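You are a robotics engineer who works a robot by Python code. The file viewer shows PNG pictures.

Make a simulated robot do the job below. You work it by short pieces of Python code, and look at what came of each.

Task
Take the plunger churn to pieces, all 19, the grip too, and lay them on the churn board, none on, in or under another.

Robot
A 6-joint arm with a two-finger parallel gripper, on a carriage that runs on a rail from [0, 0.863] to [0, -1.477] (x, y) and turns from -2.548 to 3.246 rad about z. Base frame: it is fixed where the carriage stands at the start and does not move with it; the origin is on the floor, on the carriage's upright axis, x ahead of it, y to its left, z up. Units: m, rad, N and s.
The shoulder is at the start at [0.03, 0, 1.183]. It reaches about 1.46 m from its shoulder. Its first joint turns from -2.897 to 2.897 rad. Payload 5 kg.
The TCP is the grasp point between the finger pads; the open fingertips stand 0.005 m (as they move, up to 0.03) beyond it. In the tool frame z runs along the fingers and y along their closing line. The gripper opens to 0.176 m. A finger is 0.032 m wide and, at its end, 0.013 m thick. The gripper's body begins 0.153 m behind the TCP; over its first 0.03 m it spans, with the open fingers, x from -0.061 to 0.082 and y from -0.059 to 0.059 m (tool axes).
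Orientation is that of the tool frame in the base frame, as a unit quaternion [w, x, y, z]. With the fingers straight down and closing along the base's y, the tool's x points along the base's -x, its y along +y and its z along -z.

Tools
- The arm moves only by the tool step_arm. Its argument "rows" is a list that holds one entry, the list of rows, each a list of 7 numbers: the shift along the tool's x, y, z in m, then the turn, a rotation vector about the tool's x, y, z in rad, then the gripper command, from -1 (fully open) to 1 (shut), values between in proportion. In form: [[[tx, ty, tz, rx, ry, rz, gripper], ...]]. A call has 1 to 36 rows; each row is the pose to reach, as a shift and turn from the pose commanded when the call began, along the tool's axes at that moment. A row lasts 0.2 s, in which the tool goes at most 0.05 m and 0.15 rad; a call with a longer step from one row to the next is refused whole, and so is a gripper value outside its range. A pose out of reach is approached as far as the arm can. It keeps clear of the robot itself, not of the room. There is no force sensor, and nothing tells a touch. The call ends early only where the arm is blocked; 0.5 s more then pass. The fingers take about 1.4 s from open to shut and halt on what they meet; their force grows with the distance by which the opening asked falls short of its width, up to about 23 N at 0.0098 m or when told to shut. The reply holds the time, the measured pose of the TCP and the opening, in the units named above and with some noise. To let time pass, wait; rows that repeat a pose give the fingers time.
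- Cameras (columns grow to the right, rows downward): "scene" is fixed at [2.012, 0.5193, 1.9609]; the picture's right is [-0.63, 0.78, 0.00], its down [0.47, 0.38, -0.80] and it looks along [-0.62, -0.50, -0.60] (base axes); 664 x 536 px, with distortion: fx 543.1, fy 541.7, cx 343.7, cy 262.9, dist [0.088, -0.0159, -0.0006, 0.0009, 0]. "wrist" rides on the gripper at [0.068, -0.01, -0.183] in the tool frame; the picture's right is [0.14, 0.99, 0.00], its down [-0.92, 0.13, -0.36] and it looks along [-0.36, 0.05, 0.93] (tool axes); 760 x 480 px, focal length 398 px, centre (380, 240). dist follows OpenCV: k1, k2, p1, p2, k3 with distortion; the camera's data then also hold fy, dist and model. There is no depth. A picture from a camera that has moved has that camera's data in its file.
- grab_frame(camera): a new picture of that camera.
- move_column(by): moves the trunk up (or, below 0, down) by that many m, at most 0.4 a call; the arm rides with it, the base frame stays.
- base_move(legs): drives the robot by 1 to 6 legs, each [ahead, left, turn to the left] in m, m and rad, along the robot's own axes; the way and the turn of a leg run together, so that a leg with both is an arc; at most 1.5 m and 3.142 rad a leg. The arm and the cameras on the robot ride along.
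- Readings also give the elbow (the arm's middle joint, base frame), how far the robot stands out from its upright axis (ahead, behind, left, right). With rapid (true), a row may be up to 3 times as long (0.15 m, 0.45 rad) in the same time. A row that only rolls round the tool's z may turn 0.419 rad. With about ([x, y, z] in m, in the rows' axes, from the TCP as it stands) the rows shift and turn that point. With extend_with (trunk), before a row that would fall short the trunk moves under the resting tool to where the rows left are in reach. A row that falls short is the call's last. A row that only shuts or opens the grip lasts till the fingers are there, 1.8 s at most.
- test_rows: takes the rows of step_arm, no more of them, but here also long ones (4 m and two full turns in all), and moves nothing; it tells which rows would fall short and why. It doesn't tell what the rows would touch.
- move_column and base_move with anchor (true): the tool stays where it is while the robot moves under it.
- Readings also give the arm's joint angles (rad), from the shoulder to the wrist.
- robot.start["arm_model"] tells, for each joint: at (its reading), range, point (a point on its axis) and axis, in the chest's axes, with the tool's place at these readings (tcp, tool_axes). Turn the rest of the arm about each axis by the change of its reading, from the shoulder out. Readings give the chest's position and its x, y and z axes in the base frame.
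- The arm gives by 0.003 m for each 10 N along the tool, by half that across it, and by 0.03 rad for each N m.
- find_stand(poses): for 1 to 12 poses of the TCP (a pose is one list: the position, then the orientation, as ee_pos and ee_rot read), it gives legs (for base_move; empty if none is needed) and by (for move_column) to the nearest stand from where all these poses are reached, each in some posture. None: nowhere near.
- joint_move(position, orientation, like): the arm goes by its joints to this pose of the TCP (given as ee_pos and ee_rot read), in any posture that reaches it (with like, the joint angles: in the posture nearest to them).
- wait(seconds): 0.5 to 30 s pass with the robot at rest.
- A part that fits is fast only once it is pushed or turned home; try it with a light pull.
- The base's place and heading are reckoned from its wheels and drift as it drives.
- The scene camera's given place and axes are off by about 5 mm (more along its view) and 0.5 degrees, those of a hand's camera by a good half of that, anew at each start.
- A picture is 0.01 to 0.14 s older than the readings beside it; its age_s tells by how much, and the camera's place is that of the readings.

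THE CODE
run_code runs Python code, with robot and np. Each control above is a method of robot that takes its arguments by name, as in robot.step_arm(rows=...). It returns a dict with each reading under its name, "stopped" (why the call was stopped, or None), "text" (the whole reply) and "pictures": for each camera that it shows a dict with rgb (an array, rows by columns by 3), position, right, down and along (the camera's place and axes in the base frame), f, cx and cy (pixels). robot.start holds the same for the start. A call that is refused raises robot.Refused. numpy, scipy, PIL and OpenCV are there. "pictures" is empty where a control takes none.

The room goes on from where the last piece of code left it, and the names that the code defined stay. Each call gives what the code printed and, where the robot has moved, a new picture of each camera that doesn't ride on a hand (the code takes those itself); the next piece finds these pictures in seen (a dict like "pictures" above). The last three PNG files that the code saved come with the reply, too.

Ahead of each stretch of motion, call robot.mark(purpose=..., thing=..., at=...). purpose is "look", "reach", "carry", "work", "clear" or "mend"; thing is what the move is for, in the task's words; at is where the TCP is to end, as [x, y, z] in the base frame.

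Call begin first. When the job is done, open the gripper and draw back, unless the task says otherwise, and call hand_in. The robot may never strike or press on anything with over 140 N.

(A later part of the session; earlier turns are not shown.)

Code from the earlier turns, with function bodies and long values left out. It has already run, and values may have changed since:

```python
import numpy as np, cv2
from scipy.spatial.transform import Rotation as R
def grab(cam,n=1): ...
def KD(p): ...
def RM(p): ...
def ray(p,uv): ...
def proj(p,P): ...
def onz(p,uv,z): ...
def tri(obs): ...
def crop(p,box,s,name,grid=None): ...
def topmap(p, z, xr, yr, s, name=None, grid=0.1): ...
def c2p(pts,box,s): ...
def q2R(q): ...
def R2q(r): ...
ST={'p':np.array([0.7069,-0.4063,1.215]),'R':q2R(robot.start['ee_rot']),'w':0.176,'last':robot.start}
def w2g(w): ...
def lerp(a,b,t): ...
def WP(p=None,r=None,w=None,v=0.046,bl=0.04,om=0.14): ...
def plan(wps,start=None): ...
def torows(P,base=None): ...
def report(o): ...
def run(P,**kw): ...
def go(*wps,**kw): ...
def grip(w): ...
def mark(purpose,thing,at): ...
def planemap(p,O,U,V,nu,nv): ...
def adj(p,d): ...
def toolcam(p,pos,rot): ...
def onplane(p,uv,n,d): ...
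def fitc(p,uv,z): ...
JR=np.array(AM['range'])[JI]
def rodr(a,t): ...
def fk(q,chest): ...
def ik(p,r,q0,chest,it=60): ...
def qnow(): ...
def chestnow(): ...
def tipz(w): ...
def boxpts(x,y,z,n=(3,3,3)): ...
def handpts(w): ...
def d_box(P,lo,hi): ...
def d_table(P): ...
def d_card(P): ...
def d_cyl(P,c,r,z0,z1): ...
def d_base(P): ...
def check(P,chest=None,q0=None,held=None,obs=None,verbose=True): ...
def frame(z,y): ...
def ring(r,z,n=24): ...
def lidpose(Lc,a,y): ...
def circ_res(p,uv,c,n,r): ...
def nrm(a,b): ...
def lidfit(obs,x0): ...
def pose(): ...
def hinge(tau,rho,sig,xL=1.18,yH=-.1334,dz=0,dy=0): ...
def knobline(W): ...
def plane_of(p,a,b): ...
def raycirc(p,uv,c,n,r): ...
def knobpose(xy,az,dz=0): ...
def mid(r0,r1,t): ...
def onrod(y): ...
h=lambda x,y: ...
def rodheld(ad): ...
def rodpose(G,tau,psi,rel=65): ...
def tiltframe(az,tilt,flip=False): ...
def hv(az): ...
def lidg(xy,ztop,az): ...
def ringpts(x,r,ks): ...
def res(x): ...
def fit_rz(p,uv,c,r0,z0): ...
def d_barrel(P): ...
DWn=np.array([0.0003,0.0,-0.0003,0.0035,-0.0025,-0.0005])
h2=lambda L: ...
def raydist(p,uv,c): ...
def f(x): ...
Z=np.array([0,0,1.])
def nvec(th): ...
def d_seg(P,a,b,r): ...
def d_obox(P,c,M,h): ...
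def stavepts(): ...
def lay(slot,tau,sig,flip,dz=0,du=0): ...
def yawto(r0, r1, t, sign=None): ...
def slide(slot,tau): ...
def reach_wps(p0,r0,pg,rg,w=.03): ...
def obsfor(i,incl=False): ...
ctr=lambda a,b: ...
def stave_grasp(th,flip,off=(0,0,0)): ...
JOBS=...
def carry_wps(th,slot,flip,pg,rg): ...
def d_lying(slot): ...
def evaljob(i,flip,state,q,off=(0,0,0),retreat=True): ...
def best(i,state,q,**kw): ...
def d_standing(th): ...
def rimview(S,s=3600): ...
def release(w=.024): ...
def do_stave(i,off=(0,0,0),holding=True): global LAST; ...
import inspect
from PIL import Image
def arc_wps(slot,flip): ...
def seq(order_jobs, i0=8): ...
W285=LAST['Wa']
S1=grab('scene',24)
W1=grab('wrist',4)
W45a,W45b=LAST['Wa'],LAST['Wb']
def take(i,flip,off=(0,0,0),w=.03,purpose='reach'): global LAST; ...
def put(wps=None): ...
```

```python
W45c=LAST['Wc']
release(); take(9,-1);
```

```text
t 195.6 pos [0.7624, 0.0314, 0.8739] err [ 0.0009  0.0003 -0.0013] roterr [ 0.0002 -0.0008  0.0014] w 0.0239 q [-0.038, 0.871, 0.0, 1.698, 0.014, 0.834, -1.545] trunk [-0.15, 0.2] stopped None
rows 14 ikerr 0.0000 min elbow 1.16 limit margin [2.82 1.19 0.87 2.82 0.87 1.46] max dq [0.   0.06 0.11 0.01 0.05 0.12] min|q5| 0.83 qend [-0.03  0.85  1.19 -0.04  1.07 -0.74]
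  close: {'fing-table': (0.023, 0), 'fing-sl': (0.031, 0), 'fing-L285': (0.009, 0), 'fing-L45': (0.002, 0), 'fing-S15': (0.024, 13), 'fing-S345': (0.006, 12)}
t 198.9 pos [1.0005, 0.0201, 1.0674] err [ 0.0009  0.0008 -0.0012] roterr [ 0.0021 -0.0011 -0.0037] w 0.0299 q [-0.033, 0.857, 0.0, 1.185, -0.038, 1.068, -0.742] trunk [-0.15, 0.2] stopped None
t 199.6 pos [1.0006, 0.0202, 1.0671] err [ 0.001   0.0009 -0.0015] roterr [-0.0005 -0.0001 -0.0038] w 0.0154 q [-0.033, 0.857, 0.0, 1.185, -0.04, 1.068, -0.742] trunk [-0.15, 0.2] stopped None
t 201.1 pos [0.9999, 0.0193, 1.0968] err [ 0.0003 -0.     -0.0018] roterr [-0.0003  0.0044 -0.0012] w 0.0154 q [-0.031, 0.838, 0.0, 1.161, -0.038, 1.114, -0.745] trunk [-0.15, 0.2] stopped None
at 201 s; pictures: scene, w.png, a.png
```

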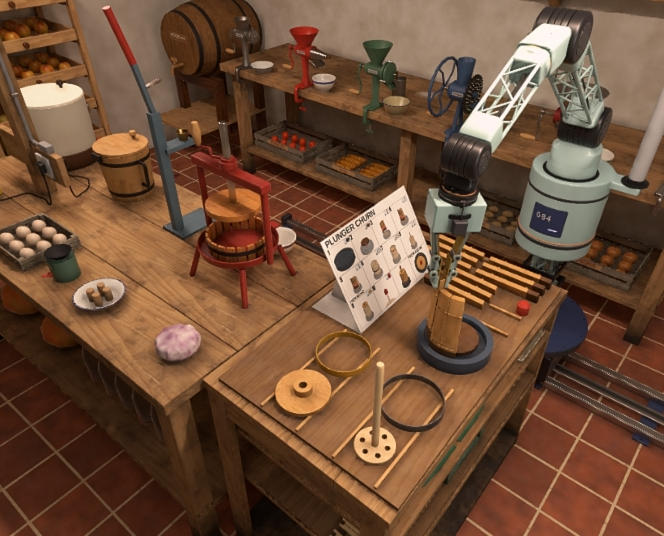

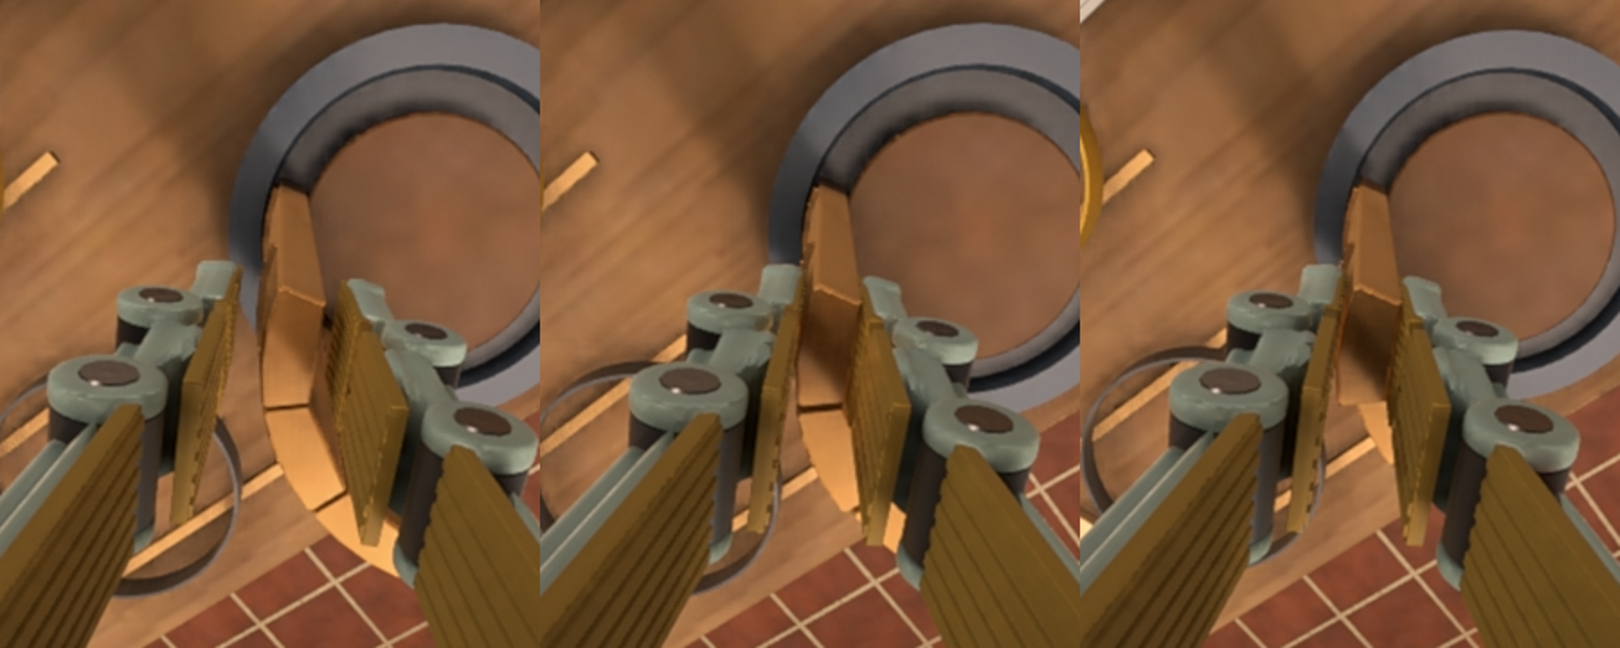

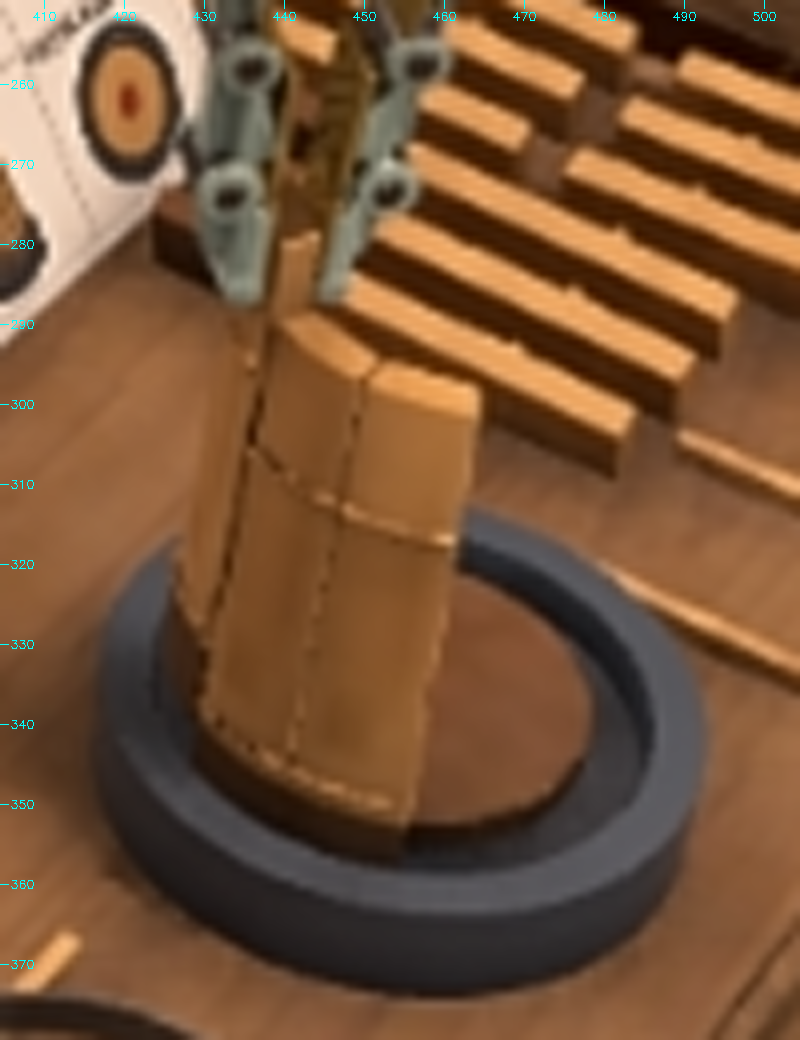

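```python
W315=LAST['Wa']; put()
```

```text
rows 28 ikerr 0.0000 min elbow 1.15 limit margin [2.67 1.15 0.79 2.16 0.87 0.75] max dq [0.04 0.05 0.09 0.16 0.04 0.21] min|q5| 0.89 qend [-0.04  0.91  1.58  0.01  0.91  1.6 ]
  close: {'fing-table': (0.009, 27), 'fing-base': (0.009, 27), 'fing-sl': (0.02, 27), 'fing-L45': (0.009, 25), 'fing-S15': (0.031, 0), 'fing-S345': (0.019, 0)}
t 206.9 pos [0.8059, 0.0316, 0.8771] err [0.0004 0.0005 0.0019] roterr [-0.0032  0.0078 -0.0025] w 0.0154 q [-0.038, 0.916, 0.0, 1.569, 0.009, 0.927, 1.606] trunk [-0.15, 0.2] stopped None
at 207 s; pictures: scene, w.png, a.png
```

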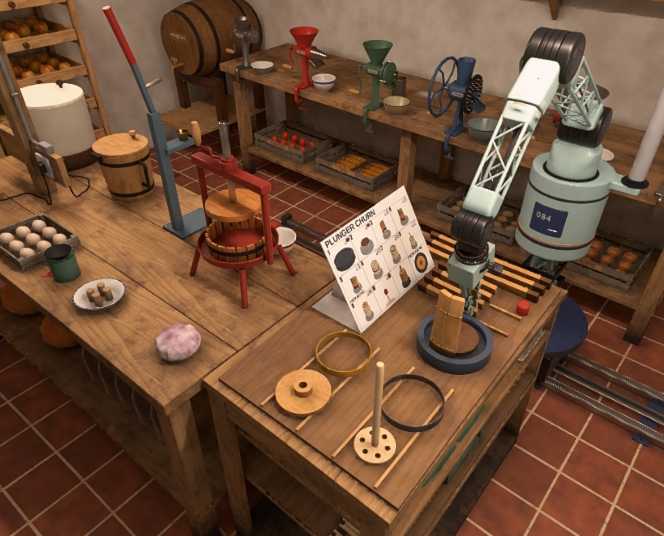

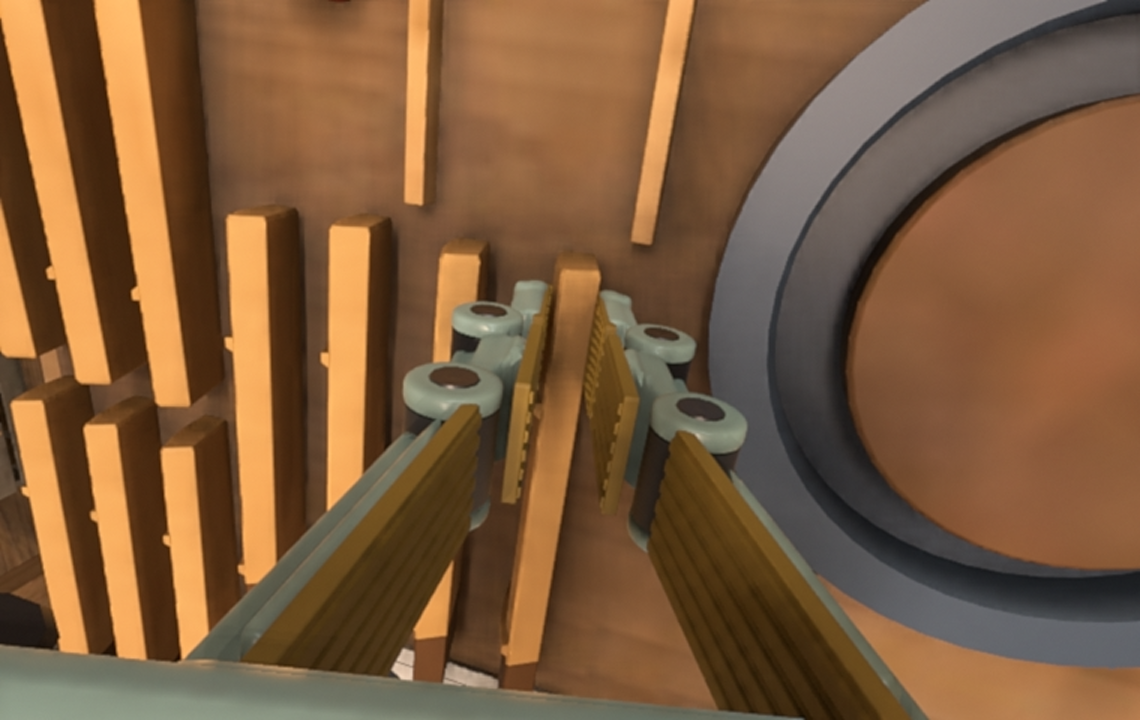

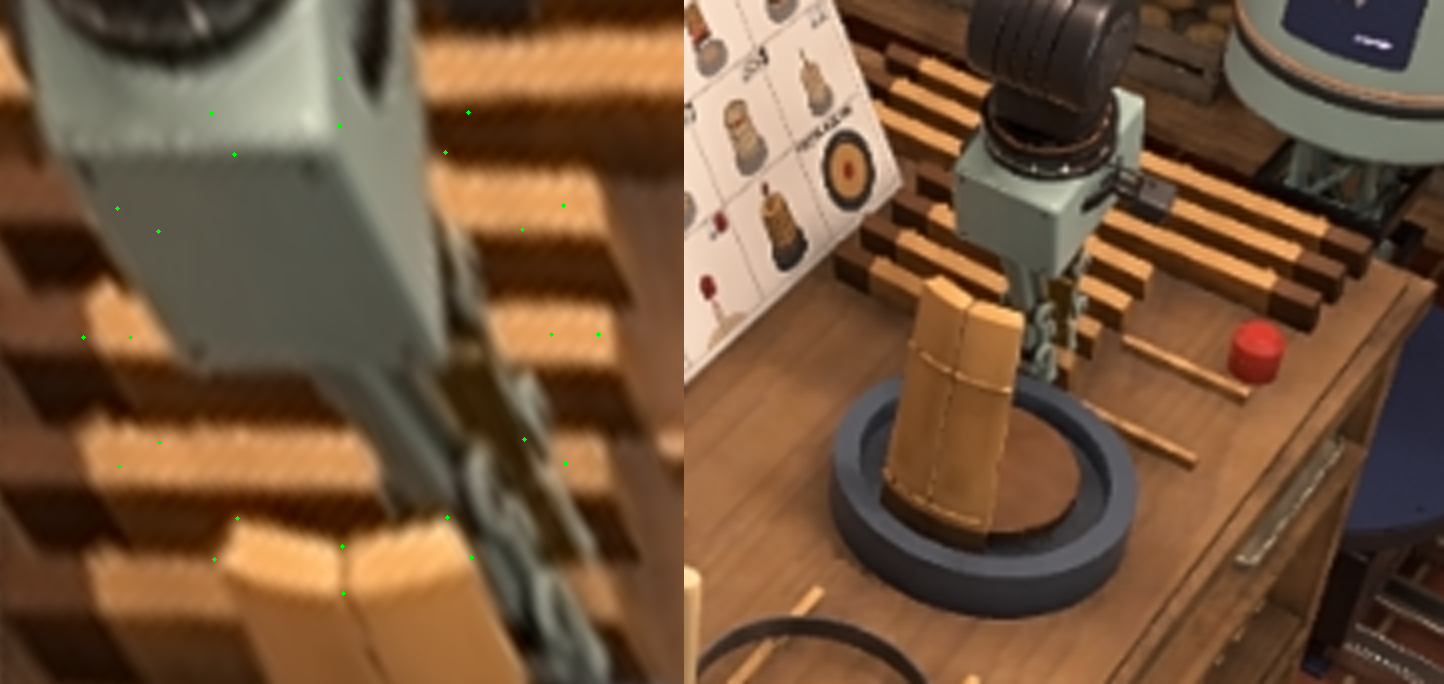

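```python
W315c=LAST['Wc']
for u,x in ((-1,.868),(1,1.045)):
    JOBS[10]=(345,((x,-0.083),(u,0),(0,-1))); JOBS[11]=(15,((x,-0.128),(u,0),(0,-1)))
    print('u',u)
    st=(ST['p'],ST['R'],.024); q=qnow()
    for i in (10,11):
        r=best(i,st,q); st=r['end']; q=r['q']
        Q,m,e=check([(p,r_,.016) for p,r_,w in r['P2']],q0=check(r['P1'],q0=qnow(),verbose=False)[0][-1],obs=obsfor(i))
```

```text
u -1
345 {'flip': 1, 'n': (13, 26), 'lim': array([2.38, 1.12]), 'q5': 0.13, 'dq': 0.39, 'e': 0.0, 'close': {'r:fing-S15': (0.006, 11), 'c:fing-table': (0.009, 25), 'c:fing-S15': (-0.001, 0)}}
rows 26 ikerr 0.0000 min elbow 1.09 limit margin [2.65 1.14 0.76 2.38 0.85 1.12] max dq [0.03 0.05 0.07 0.27 0.14 0.39] min|q5| 0.13 qend [ 0.21  0.92  1.56  0.38  0.75 -0.5 ]
  close: {'fing-table': (0.009, 25), 'fing-base': (0.036, 23), 'fing-S15': (-0.001, 0)}
15 {'flip': 1, 'n': (15, 22), 'lim': array([2.27, 1.63]), 'q5': 0.16, 'dq': 0.43, 'e': 0.0, 'close': {'c:fing-table': (0.009, 21), 'h:held-table': (0.005, 9), 'h:held-hoopU': (0.004, 9), 'h:held-L345': (0.009, 7)}}
rows 22 ikerr 0.0000 min elbow 1.08 limit margin [2.6  1.13 0.78 2.27 0.84 1.63] max dq [0.03 0.05 0.09 0.29 0.14 0.43] min|q5| 0.16 qend [ 0.26  0.93  1.53  0.36  0.78 -0.53]
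  close: {'fing-table': (0.009, 21), 'fing-card': (0.021, 21), 'fing-L345': (0.01, 19), 'body-card': (0.03, 21)}
u 1
345 {'flip': 1, 'n': (13, 26), 'lim': array([2.56, 1.12]), 'q5': 0.93, 'dq': 0.18, 'e': 0.0, 'close': {'r:fing-S15': (0.006, 11), 'c:fing-table': (0.009, 25), 'c:fing-S15': (-0.001, 0), 'h:held-L315': (0.005, 12)}}
rows 26 ikerr 0.0000 min elbow 0.59 limit margin [2.69 0.84 0.56 2.56 0.12 1.12] max dq [0.03 0.04 0.12 0.08 0.18 0.16] min|q5| 1.04 qend [ 0.18  1.12  1.05  0.3   1.04 -0.34]
  close: {'fing-table': (0.009, 25), 'fing-base': (0.037, 23), 'fing-S15': (-0.001, 0)}
15 {'flip': 1, 'n': (15, 22), 'lim': array([2.56, 1.63]), 'q5': 1.04, 'dq': 0.2, 'e': 0.0, 'close': {'c:fing-table': (0.009, 21), 'h:held-table': (0.007, 9), 'h:held-L315': (-0.007, 9), 'h:held-L345': (0.006, 7)}}
rows 22 ikerr 0.0000 min elbow 0.54 limit margin [2.64 0.82 0.51 2.57 0.11 1.63] max dq [0.03 0.05 0.12 0.08 0.18 0.17] min|q5| 1.07 qend [ 0.22  1.13  1.02  0.29  1.07 -0.37]
  close: {'fing-table': (0.009, 21), 'fing-card': (0.021, 21), 'fing-L345': (0.01, 19), 'body-card': (0.03, 21)}
at 207 s; pictures: none, as the robot has not moved
```

```python
_old_carry=carry_wps
def carry_wps(th,slot,flip,pg,rg):
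    if not slot[1][0]: return _old_carry(th,slot,flip,pg,rg)
    p1,r1=lay(slot,32,32,flip,dz=.035);ru=lay(slot,0,0,flip)[1];tl=(r1*ru.inv()).as_rotvec()
    rot=lambda fy,ft:R.from_rotvec(tl*ft)*mid(rg,ru,fy);zc=pg[2]+.064
    W=[WP(pg+Z*.03,v=.018,bl=0),WP(pg+Z*.06,v=.03,bl=.014)]
    if th==345: W.append(WP([1.015,0.0,zc],rot(.25,.05),bl=.03))
    W+=[WP([.99,slot[0][1]+.012,zc-.012],rot(.85,.45),bl=.04),WP(p1,r1,bl=.02)]
    return W
JOBS[10]=(345,((1.056,-0.083),(1,0),(0,-1))); JOBS[11]=(15,((1.056,-0.128),(1,0),(0,-1)))
st=(ST['p'],ST['R'],.024); q=qnow()
for i in (10,11):
    r=best(i,st,q); q1=check(r['P1'],q0=q,verbose=False)[0][-1]; st=r['end']; q=r['q']
    Q,m,e=check([(p,r_,.016) for p,r_,w in r['P2']],q0=q1,obs=obsfor(i))
    th,slot=JOBS[i];pg,rg=stave_grasp(th,1);Pc=plan(carry_wps(th,slot,1,pg,rg),(pg,rg,.016))
    check(Pc[4:],q0=Q[4],obs=obsfor(i),held=stavepts())
print(JR)
```

```text
345 {'flip': 1, 'n': (13, 26), 'lim': array([2.57, 1.12]), 'q5': 0.93, 'dq': 0.19, 'e': 0.0, 'close': {'r:fing-S15': (0.006, 11), 'c:fing-table': (0.009, 25), 'c:fing-S15': (-0.001, 0), 'h:held-table': (0.006, 13), 'h:held-L315': (0.002, 13)}}
rows 26 ikerr 0.0000 min elbow 0.48 limit margin [2.69 0.79 0.44 2.57 0.08 1.12] max dq [0.03 0.06 0.14 0.08 0.19 0.16] min|q5| 1.06 qend [ 0.17  1.14  1.01  0.3   1.06 -0.33]
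  close: {'fing-table': (0.009, 25), 'fing-S15': (-0.001, 0)}
rows 14 ikerr 0.0000 min elbow 0.57 limit margin [2.79 0.88 0.53 2.82 0.06 1.31] max dq [0.02 0.06 0.06 0.01 0.11 0.15] min|q5| 1.19 qend [ 0.08  1.18  0.57 -0.04  1.95 -0.08]
  close: {'held-table': (0.034, 13), 'held-base': (0.033, 9), 'held-L315': (0.017, 13), 'held-S15': (0.024, 0)}
15 {'flip': 1, 'n': (15, 23), 'lim': array([2.57, 1.63]), 'q5': 1.06, 'dq': 0.19, 'e': 0.0, 'close': {'c:fing-table': (0.009, 22), 'c:fing-L345': (0.01, 20)}}
rows 23 ikerr 0.0000 min elbow 0.42 limit margin [2.65 0.76 0.38 2.57 0.05 1.63] max dq [0.03 0.07 0.14 0.08 0.19 0.17] min|q5| 1.08 qend [ 0.22  1.15  0.97  0.29  1.1  -0.36]
  close: {'fing-table': (0.009, 22), 'fing-card': (0.021, 22), 'fing-L345': (0.01, 20), 'body-card': (0.03, 22)}
rows 10 ikerr 0.0000 min elbow 0.53 limit margin [2.74 0.86 0.49 2.8  0.04 1.81] max dq [0.03 0.07 0.08 0.02 0.12 0.18] min|q5| 1.22 qend [ 0.12  1.2   0.53 -0.07  1.97 -0.13]
  close: {'held-table': (0.034, 9), 'held-base': (0.032, 3), 'held-L315': (0.017, 9), 'held-L345': (0.018, 8)}
[[-2.8623  2.8623]
 [-1.4661  2.0595]
 [ 0.0349  2.5656]
 [-2.8623  2.8623]
 [-2.0071  2.0071]
 [-3.002   3.002 ]]
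at 207 s; pictures: none, as the robot has not moved
```

```python
JOBS[10]=(345,((1.052,-0.083),(1,0),(0,-1))); JOBS[11]=(15,((1.052,-0.128),(1,0),(0,-1)))
release(); take(10,1)
i,flip,pg,rg=[LAST[k] for k in('i','flip','pg','rg')];th,slot=JOBS[i]
P2=[(p,r,0) for p,r,w in plan(carry_wps(th,slot,flip,pg,rg)[1:]+arc_wps(slot,flip),(ST['p'],ST['R'],.016))]
print(robot.test_rows(rows=[torows(P2)])['text'])
```

```text
t 207.6 pos [0.8061, 0.0311, 0.8733] err [ 0.0006  0.     -0.0019] roterr [0.003 0.002 0.001] w 0.024 q [-0.037, 0.918, 0.0, 1.573, 0.014, 0.918, 1.599] trunk [-0.15, 0.2] stopped None
rows 13 ikerr 0.0000 min elbow 1.12 limit margin [2.81 1.14 0.99 2.85 0.86 1.12] max dq [0.   0.06 0.11 0.01 0.05 0.05] min|q5| 0.92 qend [-0.05  0.88  1.14 -0.02  1.08  1.89]
  close: {'fing-table': (0.024, 0), 'fing-base': (0.017, 0), 'fing-sl': (0.023, 0), 'fing-L45': (0.009, 0), 'fing-L315': (0.002, 0), 'fing-S15': (0.006, 11)}
t 210.7 pos [1.016, 0.049, 1.0683] err [-0.0001  0.0005 -0.0003] roterr [-0.0027 -0.001  -0.0008] w 0.03 q [-0.054, 0.878, 0.0, 1.14, -0.017, 1.079, 1.888] trunk [-0.15, 0.2] stopped None
t 211.5 pos [1.0161, 0.049, 1.0681] err [-0.      0.0005 -0.0005] roterr [-0.0027 -0.001  -0.0008] w 0.0158 q [-0.054, 0.878, 0.0, 1.14, -0.017, 1.077, 1.888] trunk [-0.15, 0.2] stopped None
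t 212.8 pos [1.0163, 0.049, 1.0984] err [ 0.0002  0.0005 -0.0002] roterr [-0.0027 -0.001  -0.0008] w 0.0158 q [-0.056, 0.86, 0.0, 1.11, -0.019, 1.124, 1.888] trunk [-0.15, 0.2] stopped None
every row is in reach
at 213 s; pictures: scene, w.png, a.png
```

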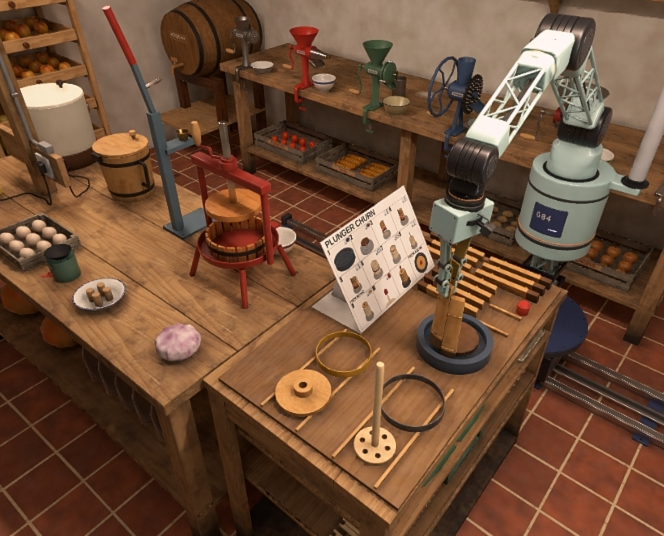

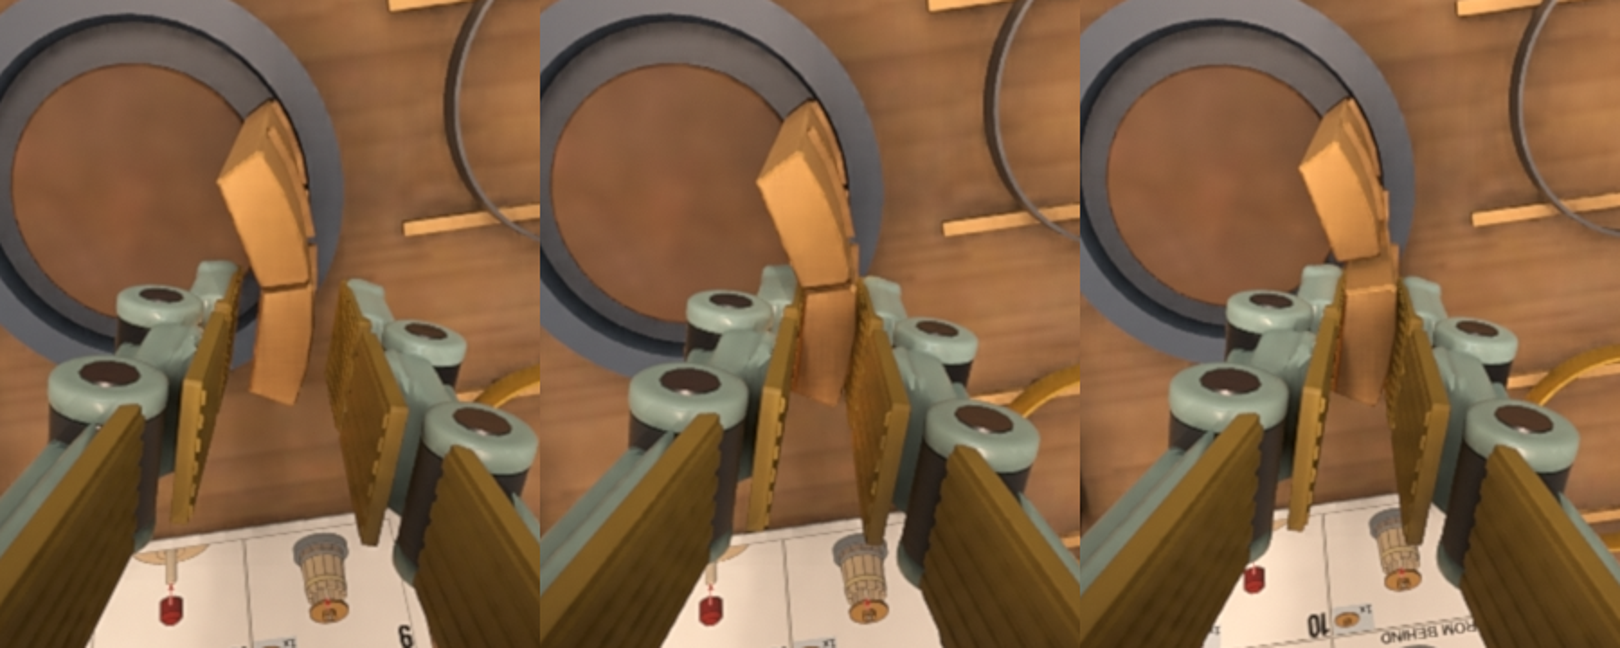

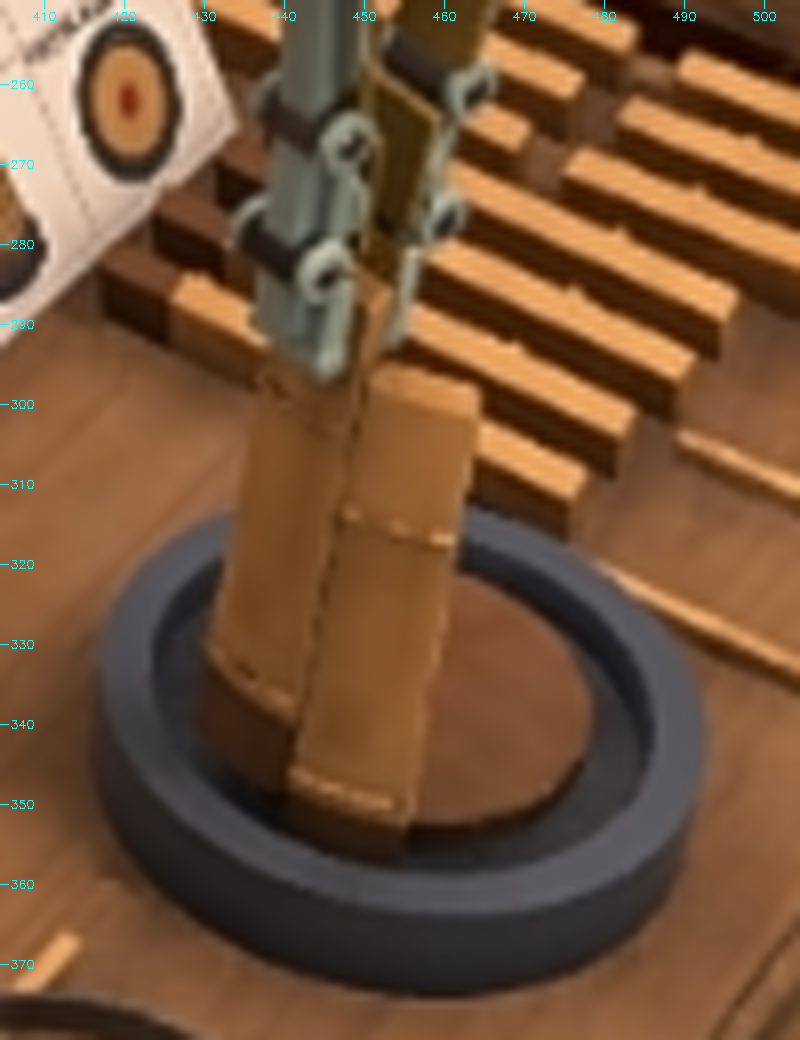

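```python
W345=LAST['Wa']; put()
```

```text
rows 25 ikerr 0.0000 min elbow 0.53 limit margin [2.69 0.81 0.49 2.56 0.09 1.11] max dq [0.03 0.05 0.13 0.08 0.18 0.15] min|q5| 1.05 qend [ 0.18  1.13  1.03  0.3   1.05 -0.33]
  close: {'fing-table': (0.009, 24), 'fing-S15': (0.019, 0)}
t 218.1 pos [1.0409, -0.0909, 0.8756] err [0.0018 0.0014 0.0004] roterr [0.0011 0.0038 0.0019] w 0.016 q [0.173, 1.136, 0.0, 1.012, 0.295, 1.063, -0.326] trunk [-0.15, 0.2] stopped None
at 218 s; pictures: scene, w.png, a.png
```

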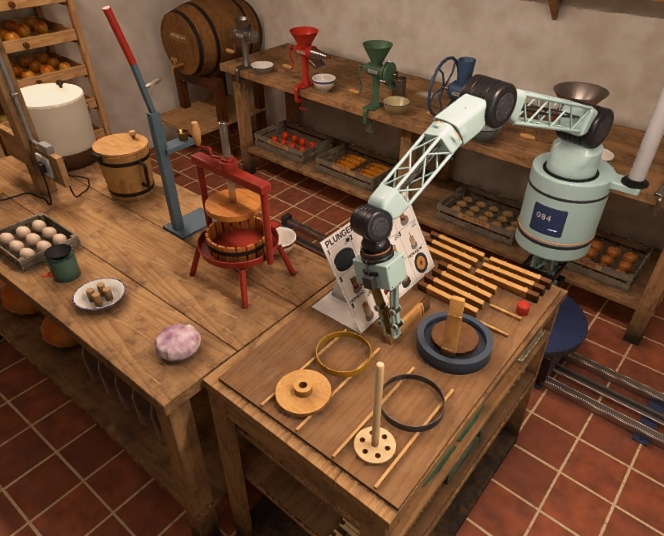

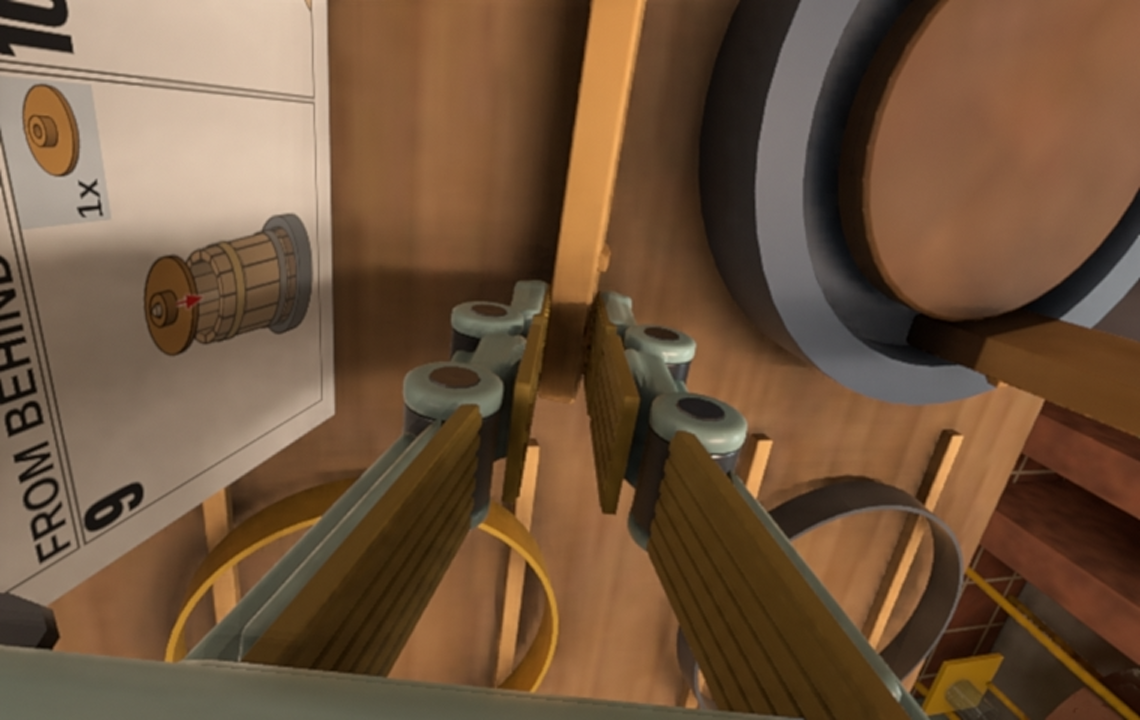

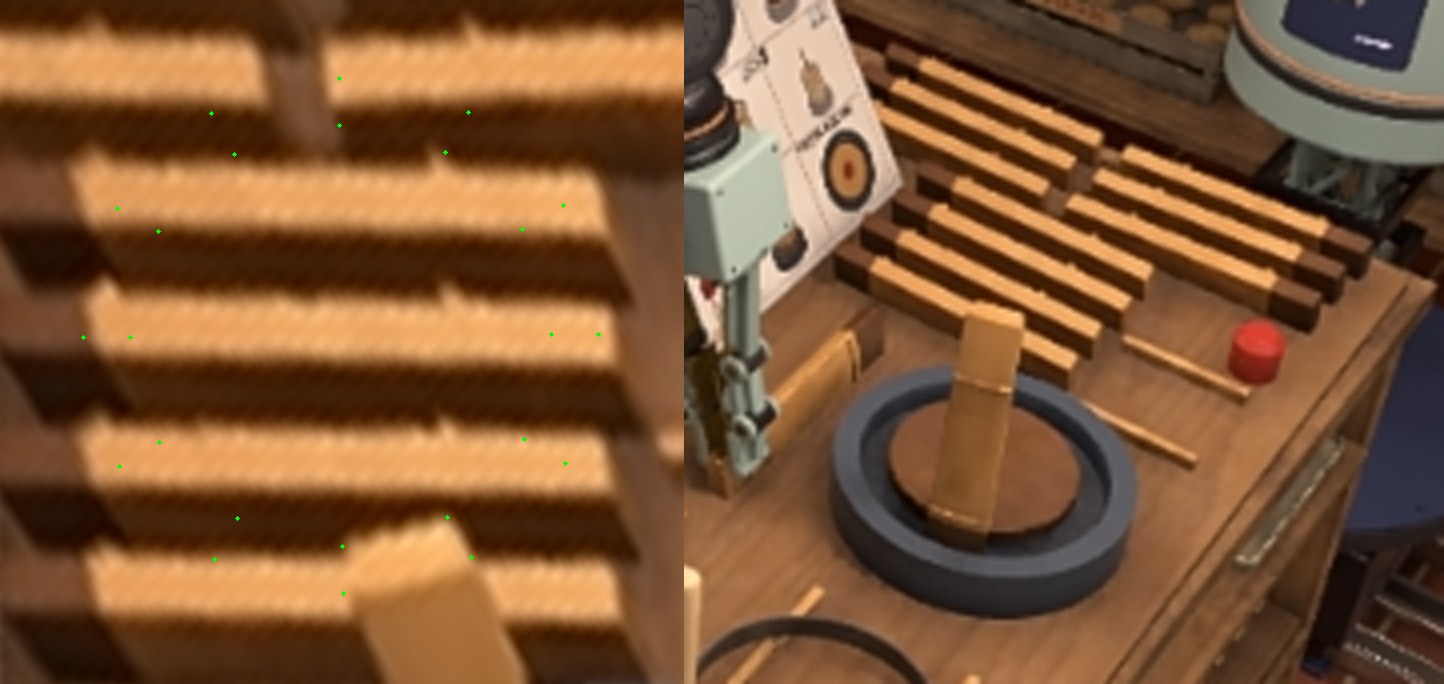

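```python
W345c=LAST['Wc']
release(); take(11,1)
i,flip,pg,rg=[LAST[k] for k in('i','flip','pg','rg')];th,slot=JOBS[i]
P2=[(p,r,0) for p,r,w in plan(carry_wps(th,slot,flip,pg,rg)[1:]+arc_wps(slot,flip),(ST['p'],ST['R'],.016))]
print(robot.test_rows(rows=[torows(P2)])['text'])
crop(LAST['S'],(370,250,505,380),8,'a.png',10)
```

```text
t 219.0 pos [1.0398, -0.0907, 0.8739] err [ 0.0007  0.0016 -0.0013] roterr [-0.0012  0.0038  0.0019] w 0.0242 q [0.173, 1.136, 0.0, 1.012, 0.293, 1.061, -0.325] trunk [-0.15, 0.2] stopped None
rows 15 ikerr 0.0000 min elbow 1.00 limit margin [2.68 0.92 0.97 2.57 0.82 1.63] max dq [0.05 0.04 0.02 0.03 0.03 0.2 ] min|q5| 1.06 qend [-0.08  0.88  1.13  0.01  1.08  1.38]
  close: {'fing-table': (0.024, 0), 'fing-L345': (0.002, 0)}
t 222.5 pos [1.0185, 0.0833, 1.0687] err [0.0027 0.0012 0.0001] roterr [0.0003 0.0029 0.0005] w 0.0288 q [-0.08, 0.885, 0.0, 1.124, 0.01, 1.089, 1.374] trunk [-0.15, 0.2] stopped None
t 223.2 pos [1.0187, 0.0831, 1.0684] err [ 0.0029  0.001  -0.0002] roterr [0.0003 0.0029 0.0005] w 0.0158 q [-0.08, 0.885, 0.0, 1.124, 0.012, 1.091, 1.374] trunk [-0.15, 0.2] stopped None
t 224.7 pos [1.0176, 0.0828, 1.0975] err [ 0.0018  0.0007 -0.0011] roterr [0.0003 0.0029 0.0005] w 0.0158 q [-0.08, 0.867, 0.0, 1.096, 0.01, 1.134, 1.375] trunk [-0.15, 0.2] stopped None
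every row is in reach
at 225 s; pictures: scene, w.png, a.png
```

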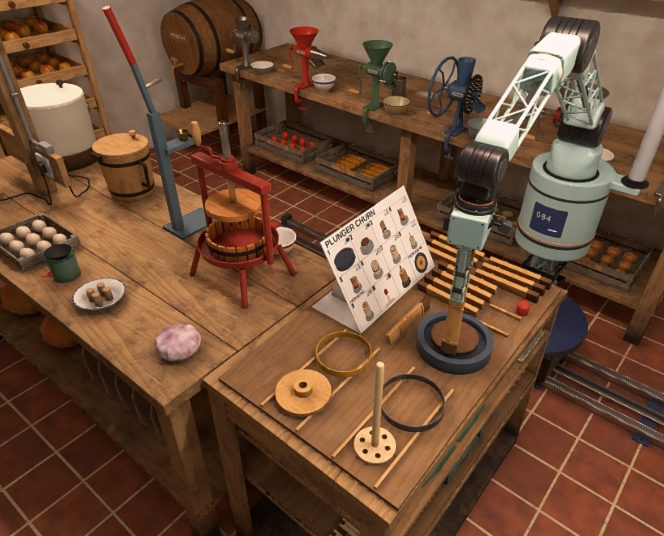

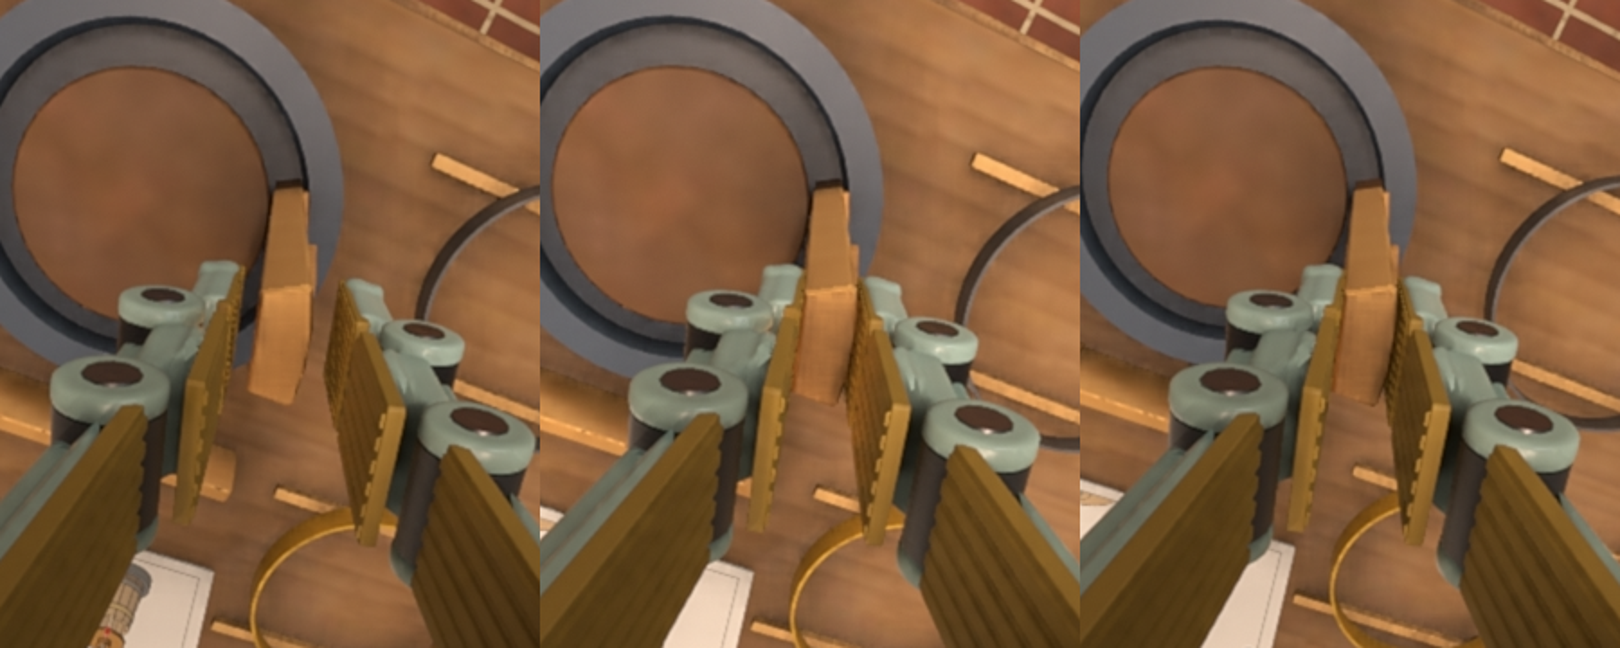

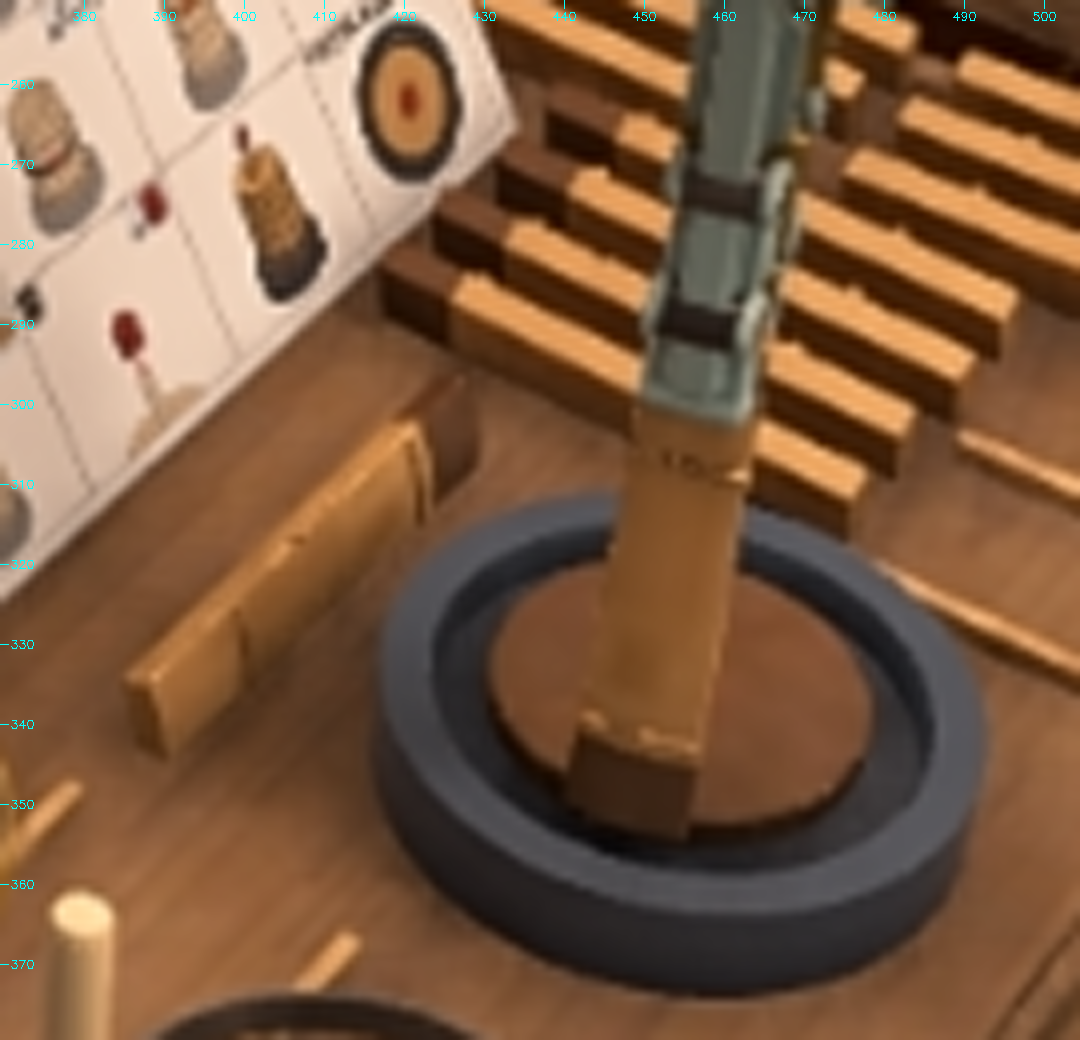

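```python
W15=LAST['Wa']; W15l=LAST['Wl']; put()
S=grab('scene',24); crop(S,(405,290,545,385),9,'a.png',10)
```

```text
rows 21 ikerr 0.0000 min elbow 0.46 limit margin [2.64 0.78 0.42 2.57 0.07 1.62] max dq [0.03 0.06 0.13 0.08 0.18 0.17] min|q5| 1.09 qend [ 0.22  1.15  0.98  0.29  1.09 -0.36]
  close: {'fing-table': (0.009, 20), 'fing-card': (0.021, 20), 'fing-L345': (0.01, 18), 'body-card': (0.03, 20)}
t 229.2 pos [1.039, -0.1362, 0.8763] err [-0.0001  0.0011  0.0011] roterr [0.0011 0.0055 0.0041] w 0.0158 q [0.218, 1.152, 0.0, 0.97, 0.291, 1.101, -0.361] trunk [-0.15, 0.2] stopped None
at 229 s; pictures: scene, w.png, a.png
```

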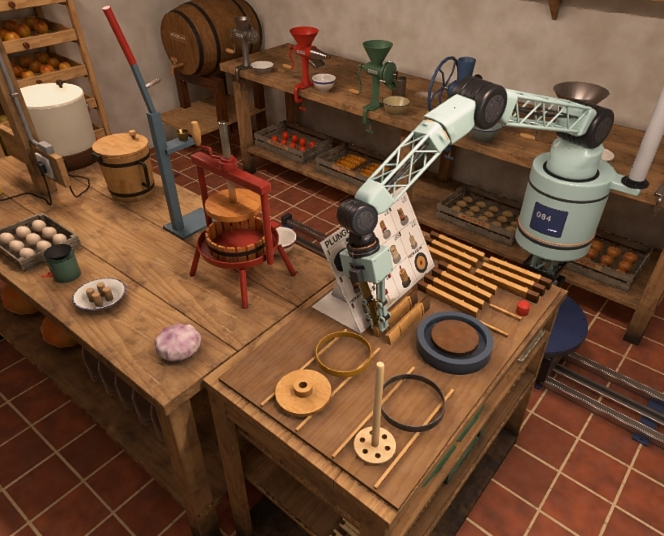

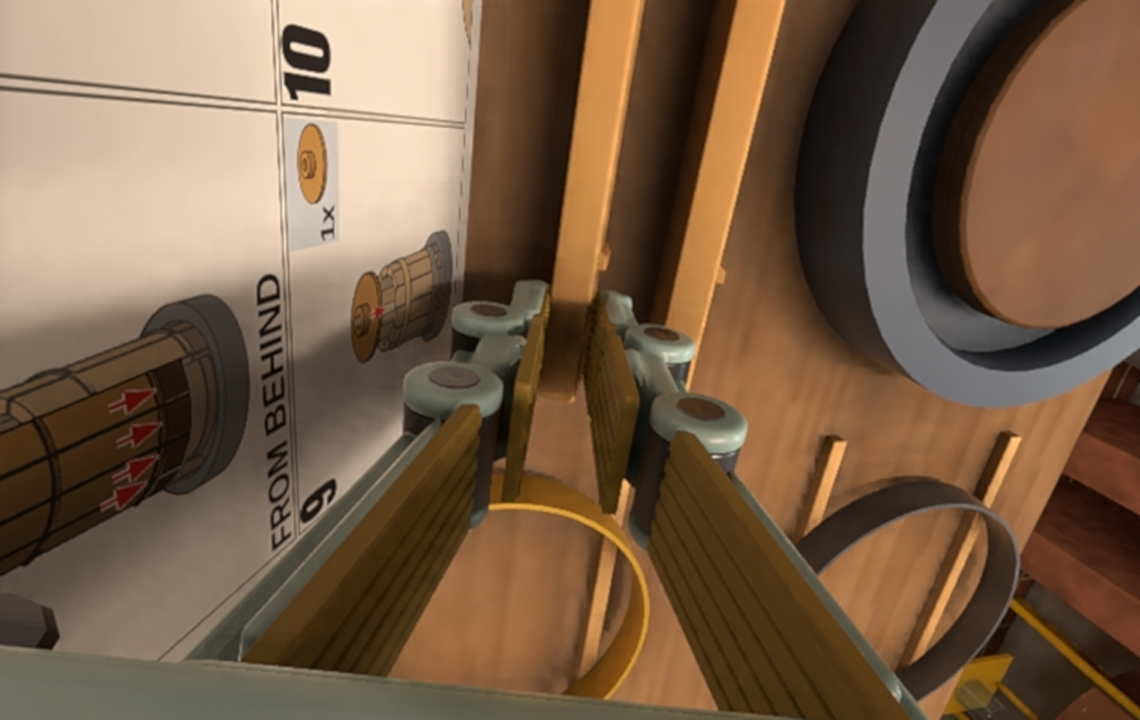

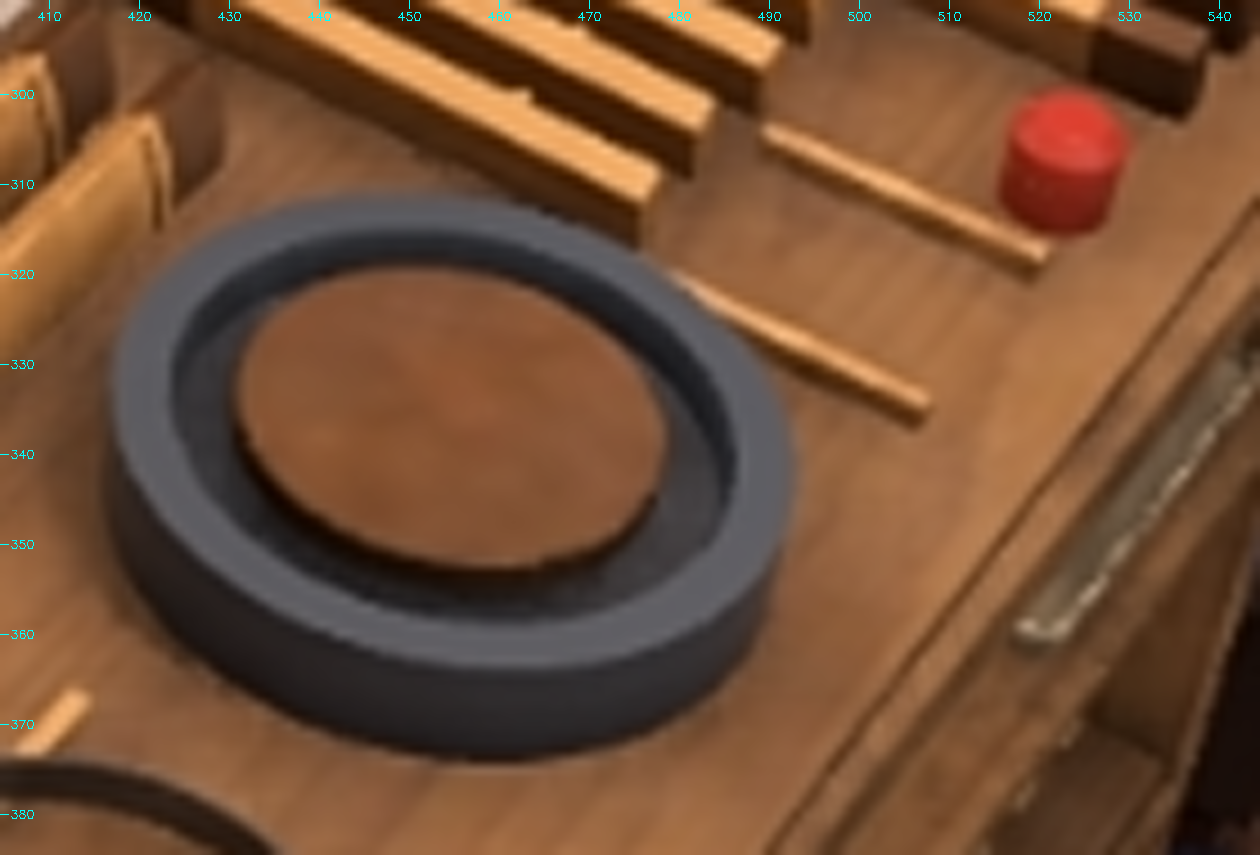

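```python
W15c=LAST['Wc']
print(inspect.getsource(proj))
from scipy.ndimage import map_coordinates, gaussian_filter
from scipy.optimize import least_squares
VIEWS=dict(W45c=W45c,W315c=W315c,W345c=W345c,W15c=W15c,W15=W15,W15l=W15l,W315=W315,W345=W345,W45a=W45a,W285=W285)
VA={k:adj(v,DWn) for k,v in VIEWS.items()}
def circ(c,n=120,a=None):
    a=np.linspace(0,2*np.pi,n,endpoint=False) if a is None else a
    return np.c_[c[0]+c[3]*np.cos(a),c[1]+c[3]*np.sin(a),np.full(len(a),c[2])]
def overlay(p,cs,box,s):
    x0,y0,x1,y1=box
    im=cv2.resize(np.ascontiguousarray((255*(p['rgb'][y0:y1,x0:x1]/255.)**.6).astype(np.uint8)),None,fx=s,fy=s,interpolation=cv2.INTER_CUBIC)
    for c,col in zip(cs,[(0,255,0),(255,255,0),(0,255,255),(255,0,255),(255,0,0),(0,0,255)]):
        for u,v in proj(p,circ(c)):
            if abs(u)<3000 and abs(v)<3000: cv2.circle(im,(int((u-x0+.5)*s),int((v-y0+.5)*s)),1,col,-1)
    return im
cs=[(.954,.065,.874,.067),(.954,.065,.867,.0875),(.954,.065,.867,.1055)]
Image.fromarray(np.hstack([overlay(VA['W345c'],cs,(460,0,760,280),2.6),overlay(VA['W15c'],cs,(460,0,760,280),2.6)])).save('a.png')
Image.fromarray(np.hstack([overlay(VA['W45c'],cs,(0,20,300,450),2.4),overlay(VA['W315c'],cs,(460,20,760,450),2.4)])).save('b.png')
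crop(S,(320,185,435,335),8,'c.png')
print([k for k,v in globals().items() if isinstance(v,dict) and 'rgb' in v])
```

```text
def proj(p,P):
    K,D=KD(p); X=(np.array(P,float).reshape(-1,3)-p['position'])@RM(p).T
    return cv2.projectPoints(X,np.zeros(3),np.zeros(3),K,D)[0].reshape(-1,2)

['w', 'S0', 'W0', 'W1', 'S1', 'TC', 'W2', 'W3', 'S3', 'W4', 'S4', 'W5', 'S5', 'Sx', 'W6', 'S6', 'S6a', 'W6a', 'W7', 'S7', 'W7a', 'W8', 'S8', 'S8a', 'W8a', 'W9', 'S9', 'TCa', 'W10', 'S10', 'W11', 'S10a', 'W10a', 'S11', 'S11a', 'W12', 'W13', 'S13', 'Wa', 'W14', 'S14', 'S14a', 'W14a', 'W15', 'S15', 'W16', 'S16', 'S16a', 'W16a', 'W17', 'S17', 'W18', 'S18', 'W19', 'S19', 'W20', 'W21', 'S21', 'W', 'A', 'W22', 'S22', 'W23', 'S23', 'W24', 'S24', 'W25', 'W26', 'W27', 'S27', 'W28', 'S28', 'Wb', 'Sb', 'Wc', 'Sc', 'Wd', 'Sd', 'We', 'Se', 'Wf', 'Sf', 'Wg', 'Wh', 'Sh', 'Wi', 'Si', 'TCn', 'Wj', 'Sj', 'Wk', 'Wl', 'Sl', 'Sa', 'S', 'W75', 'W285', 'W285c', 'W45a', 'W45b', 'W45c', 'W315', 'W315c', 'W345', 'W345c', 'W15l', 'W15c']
at 229 s; pictures: a.png, b.png, c.png
```

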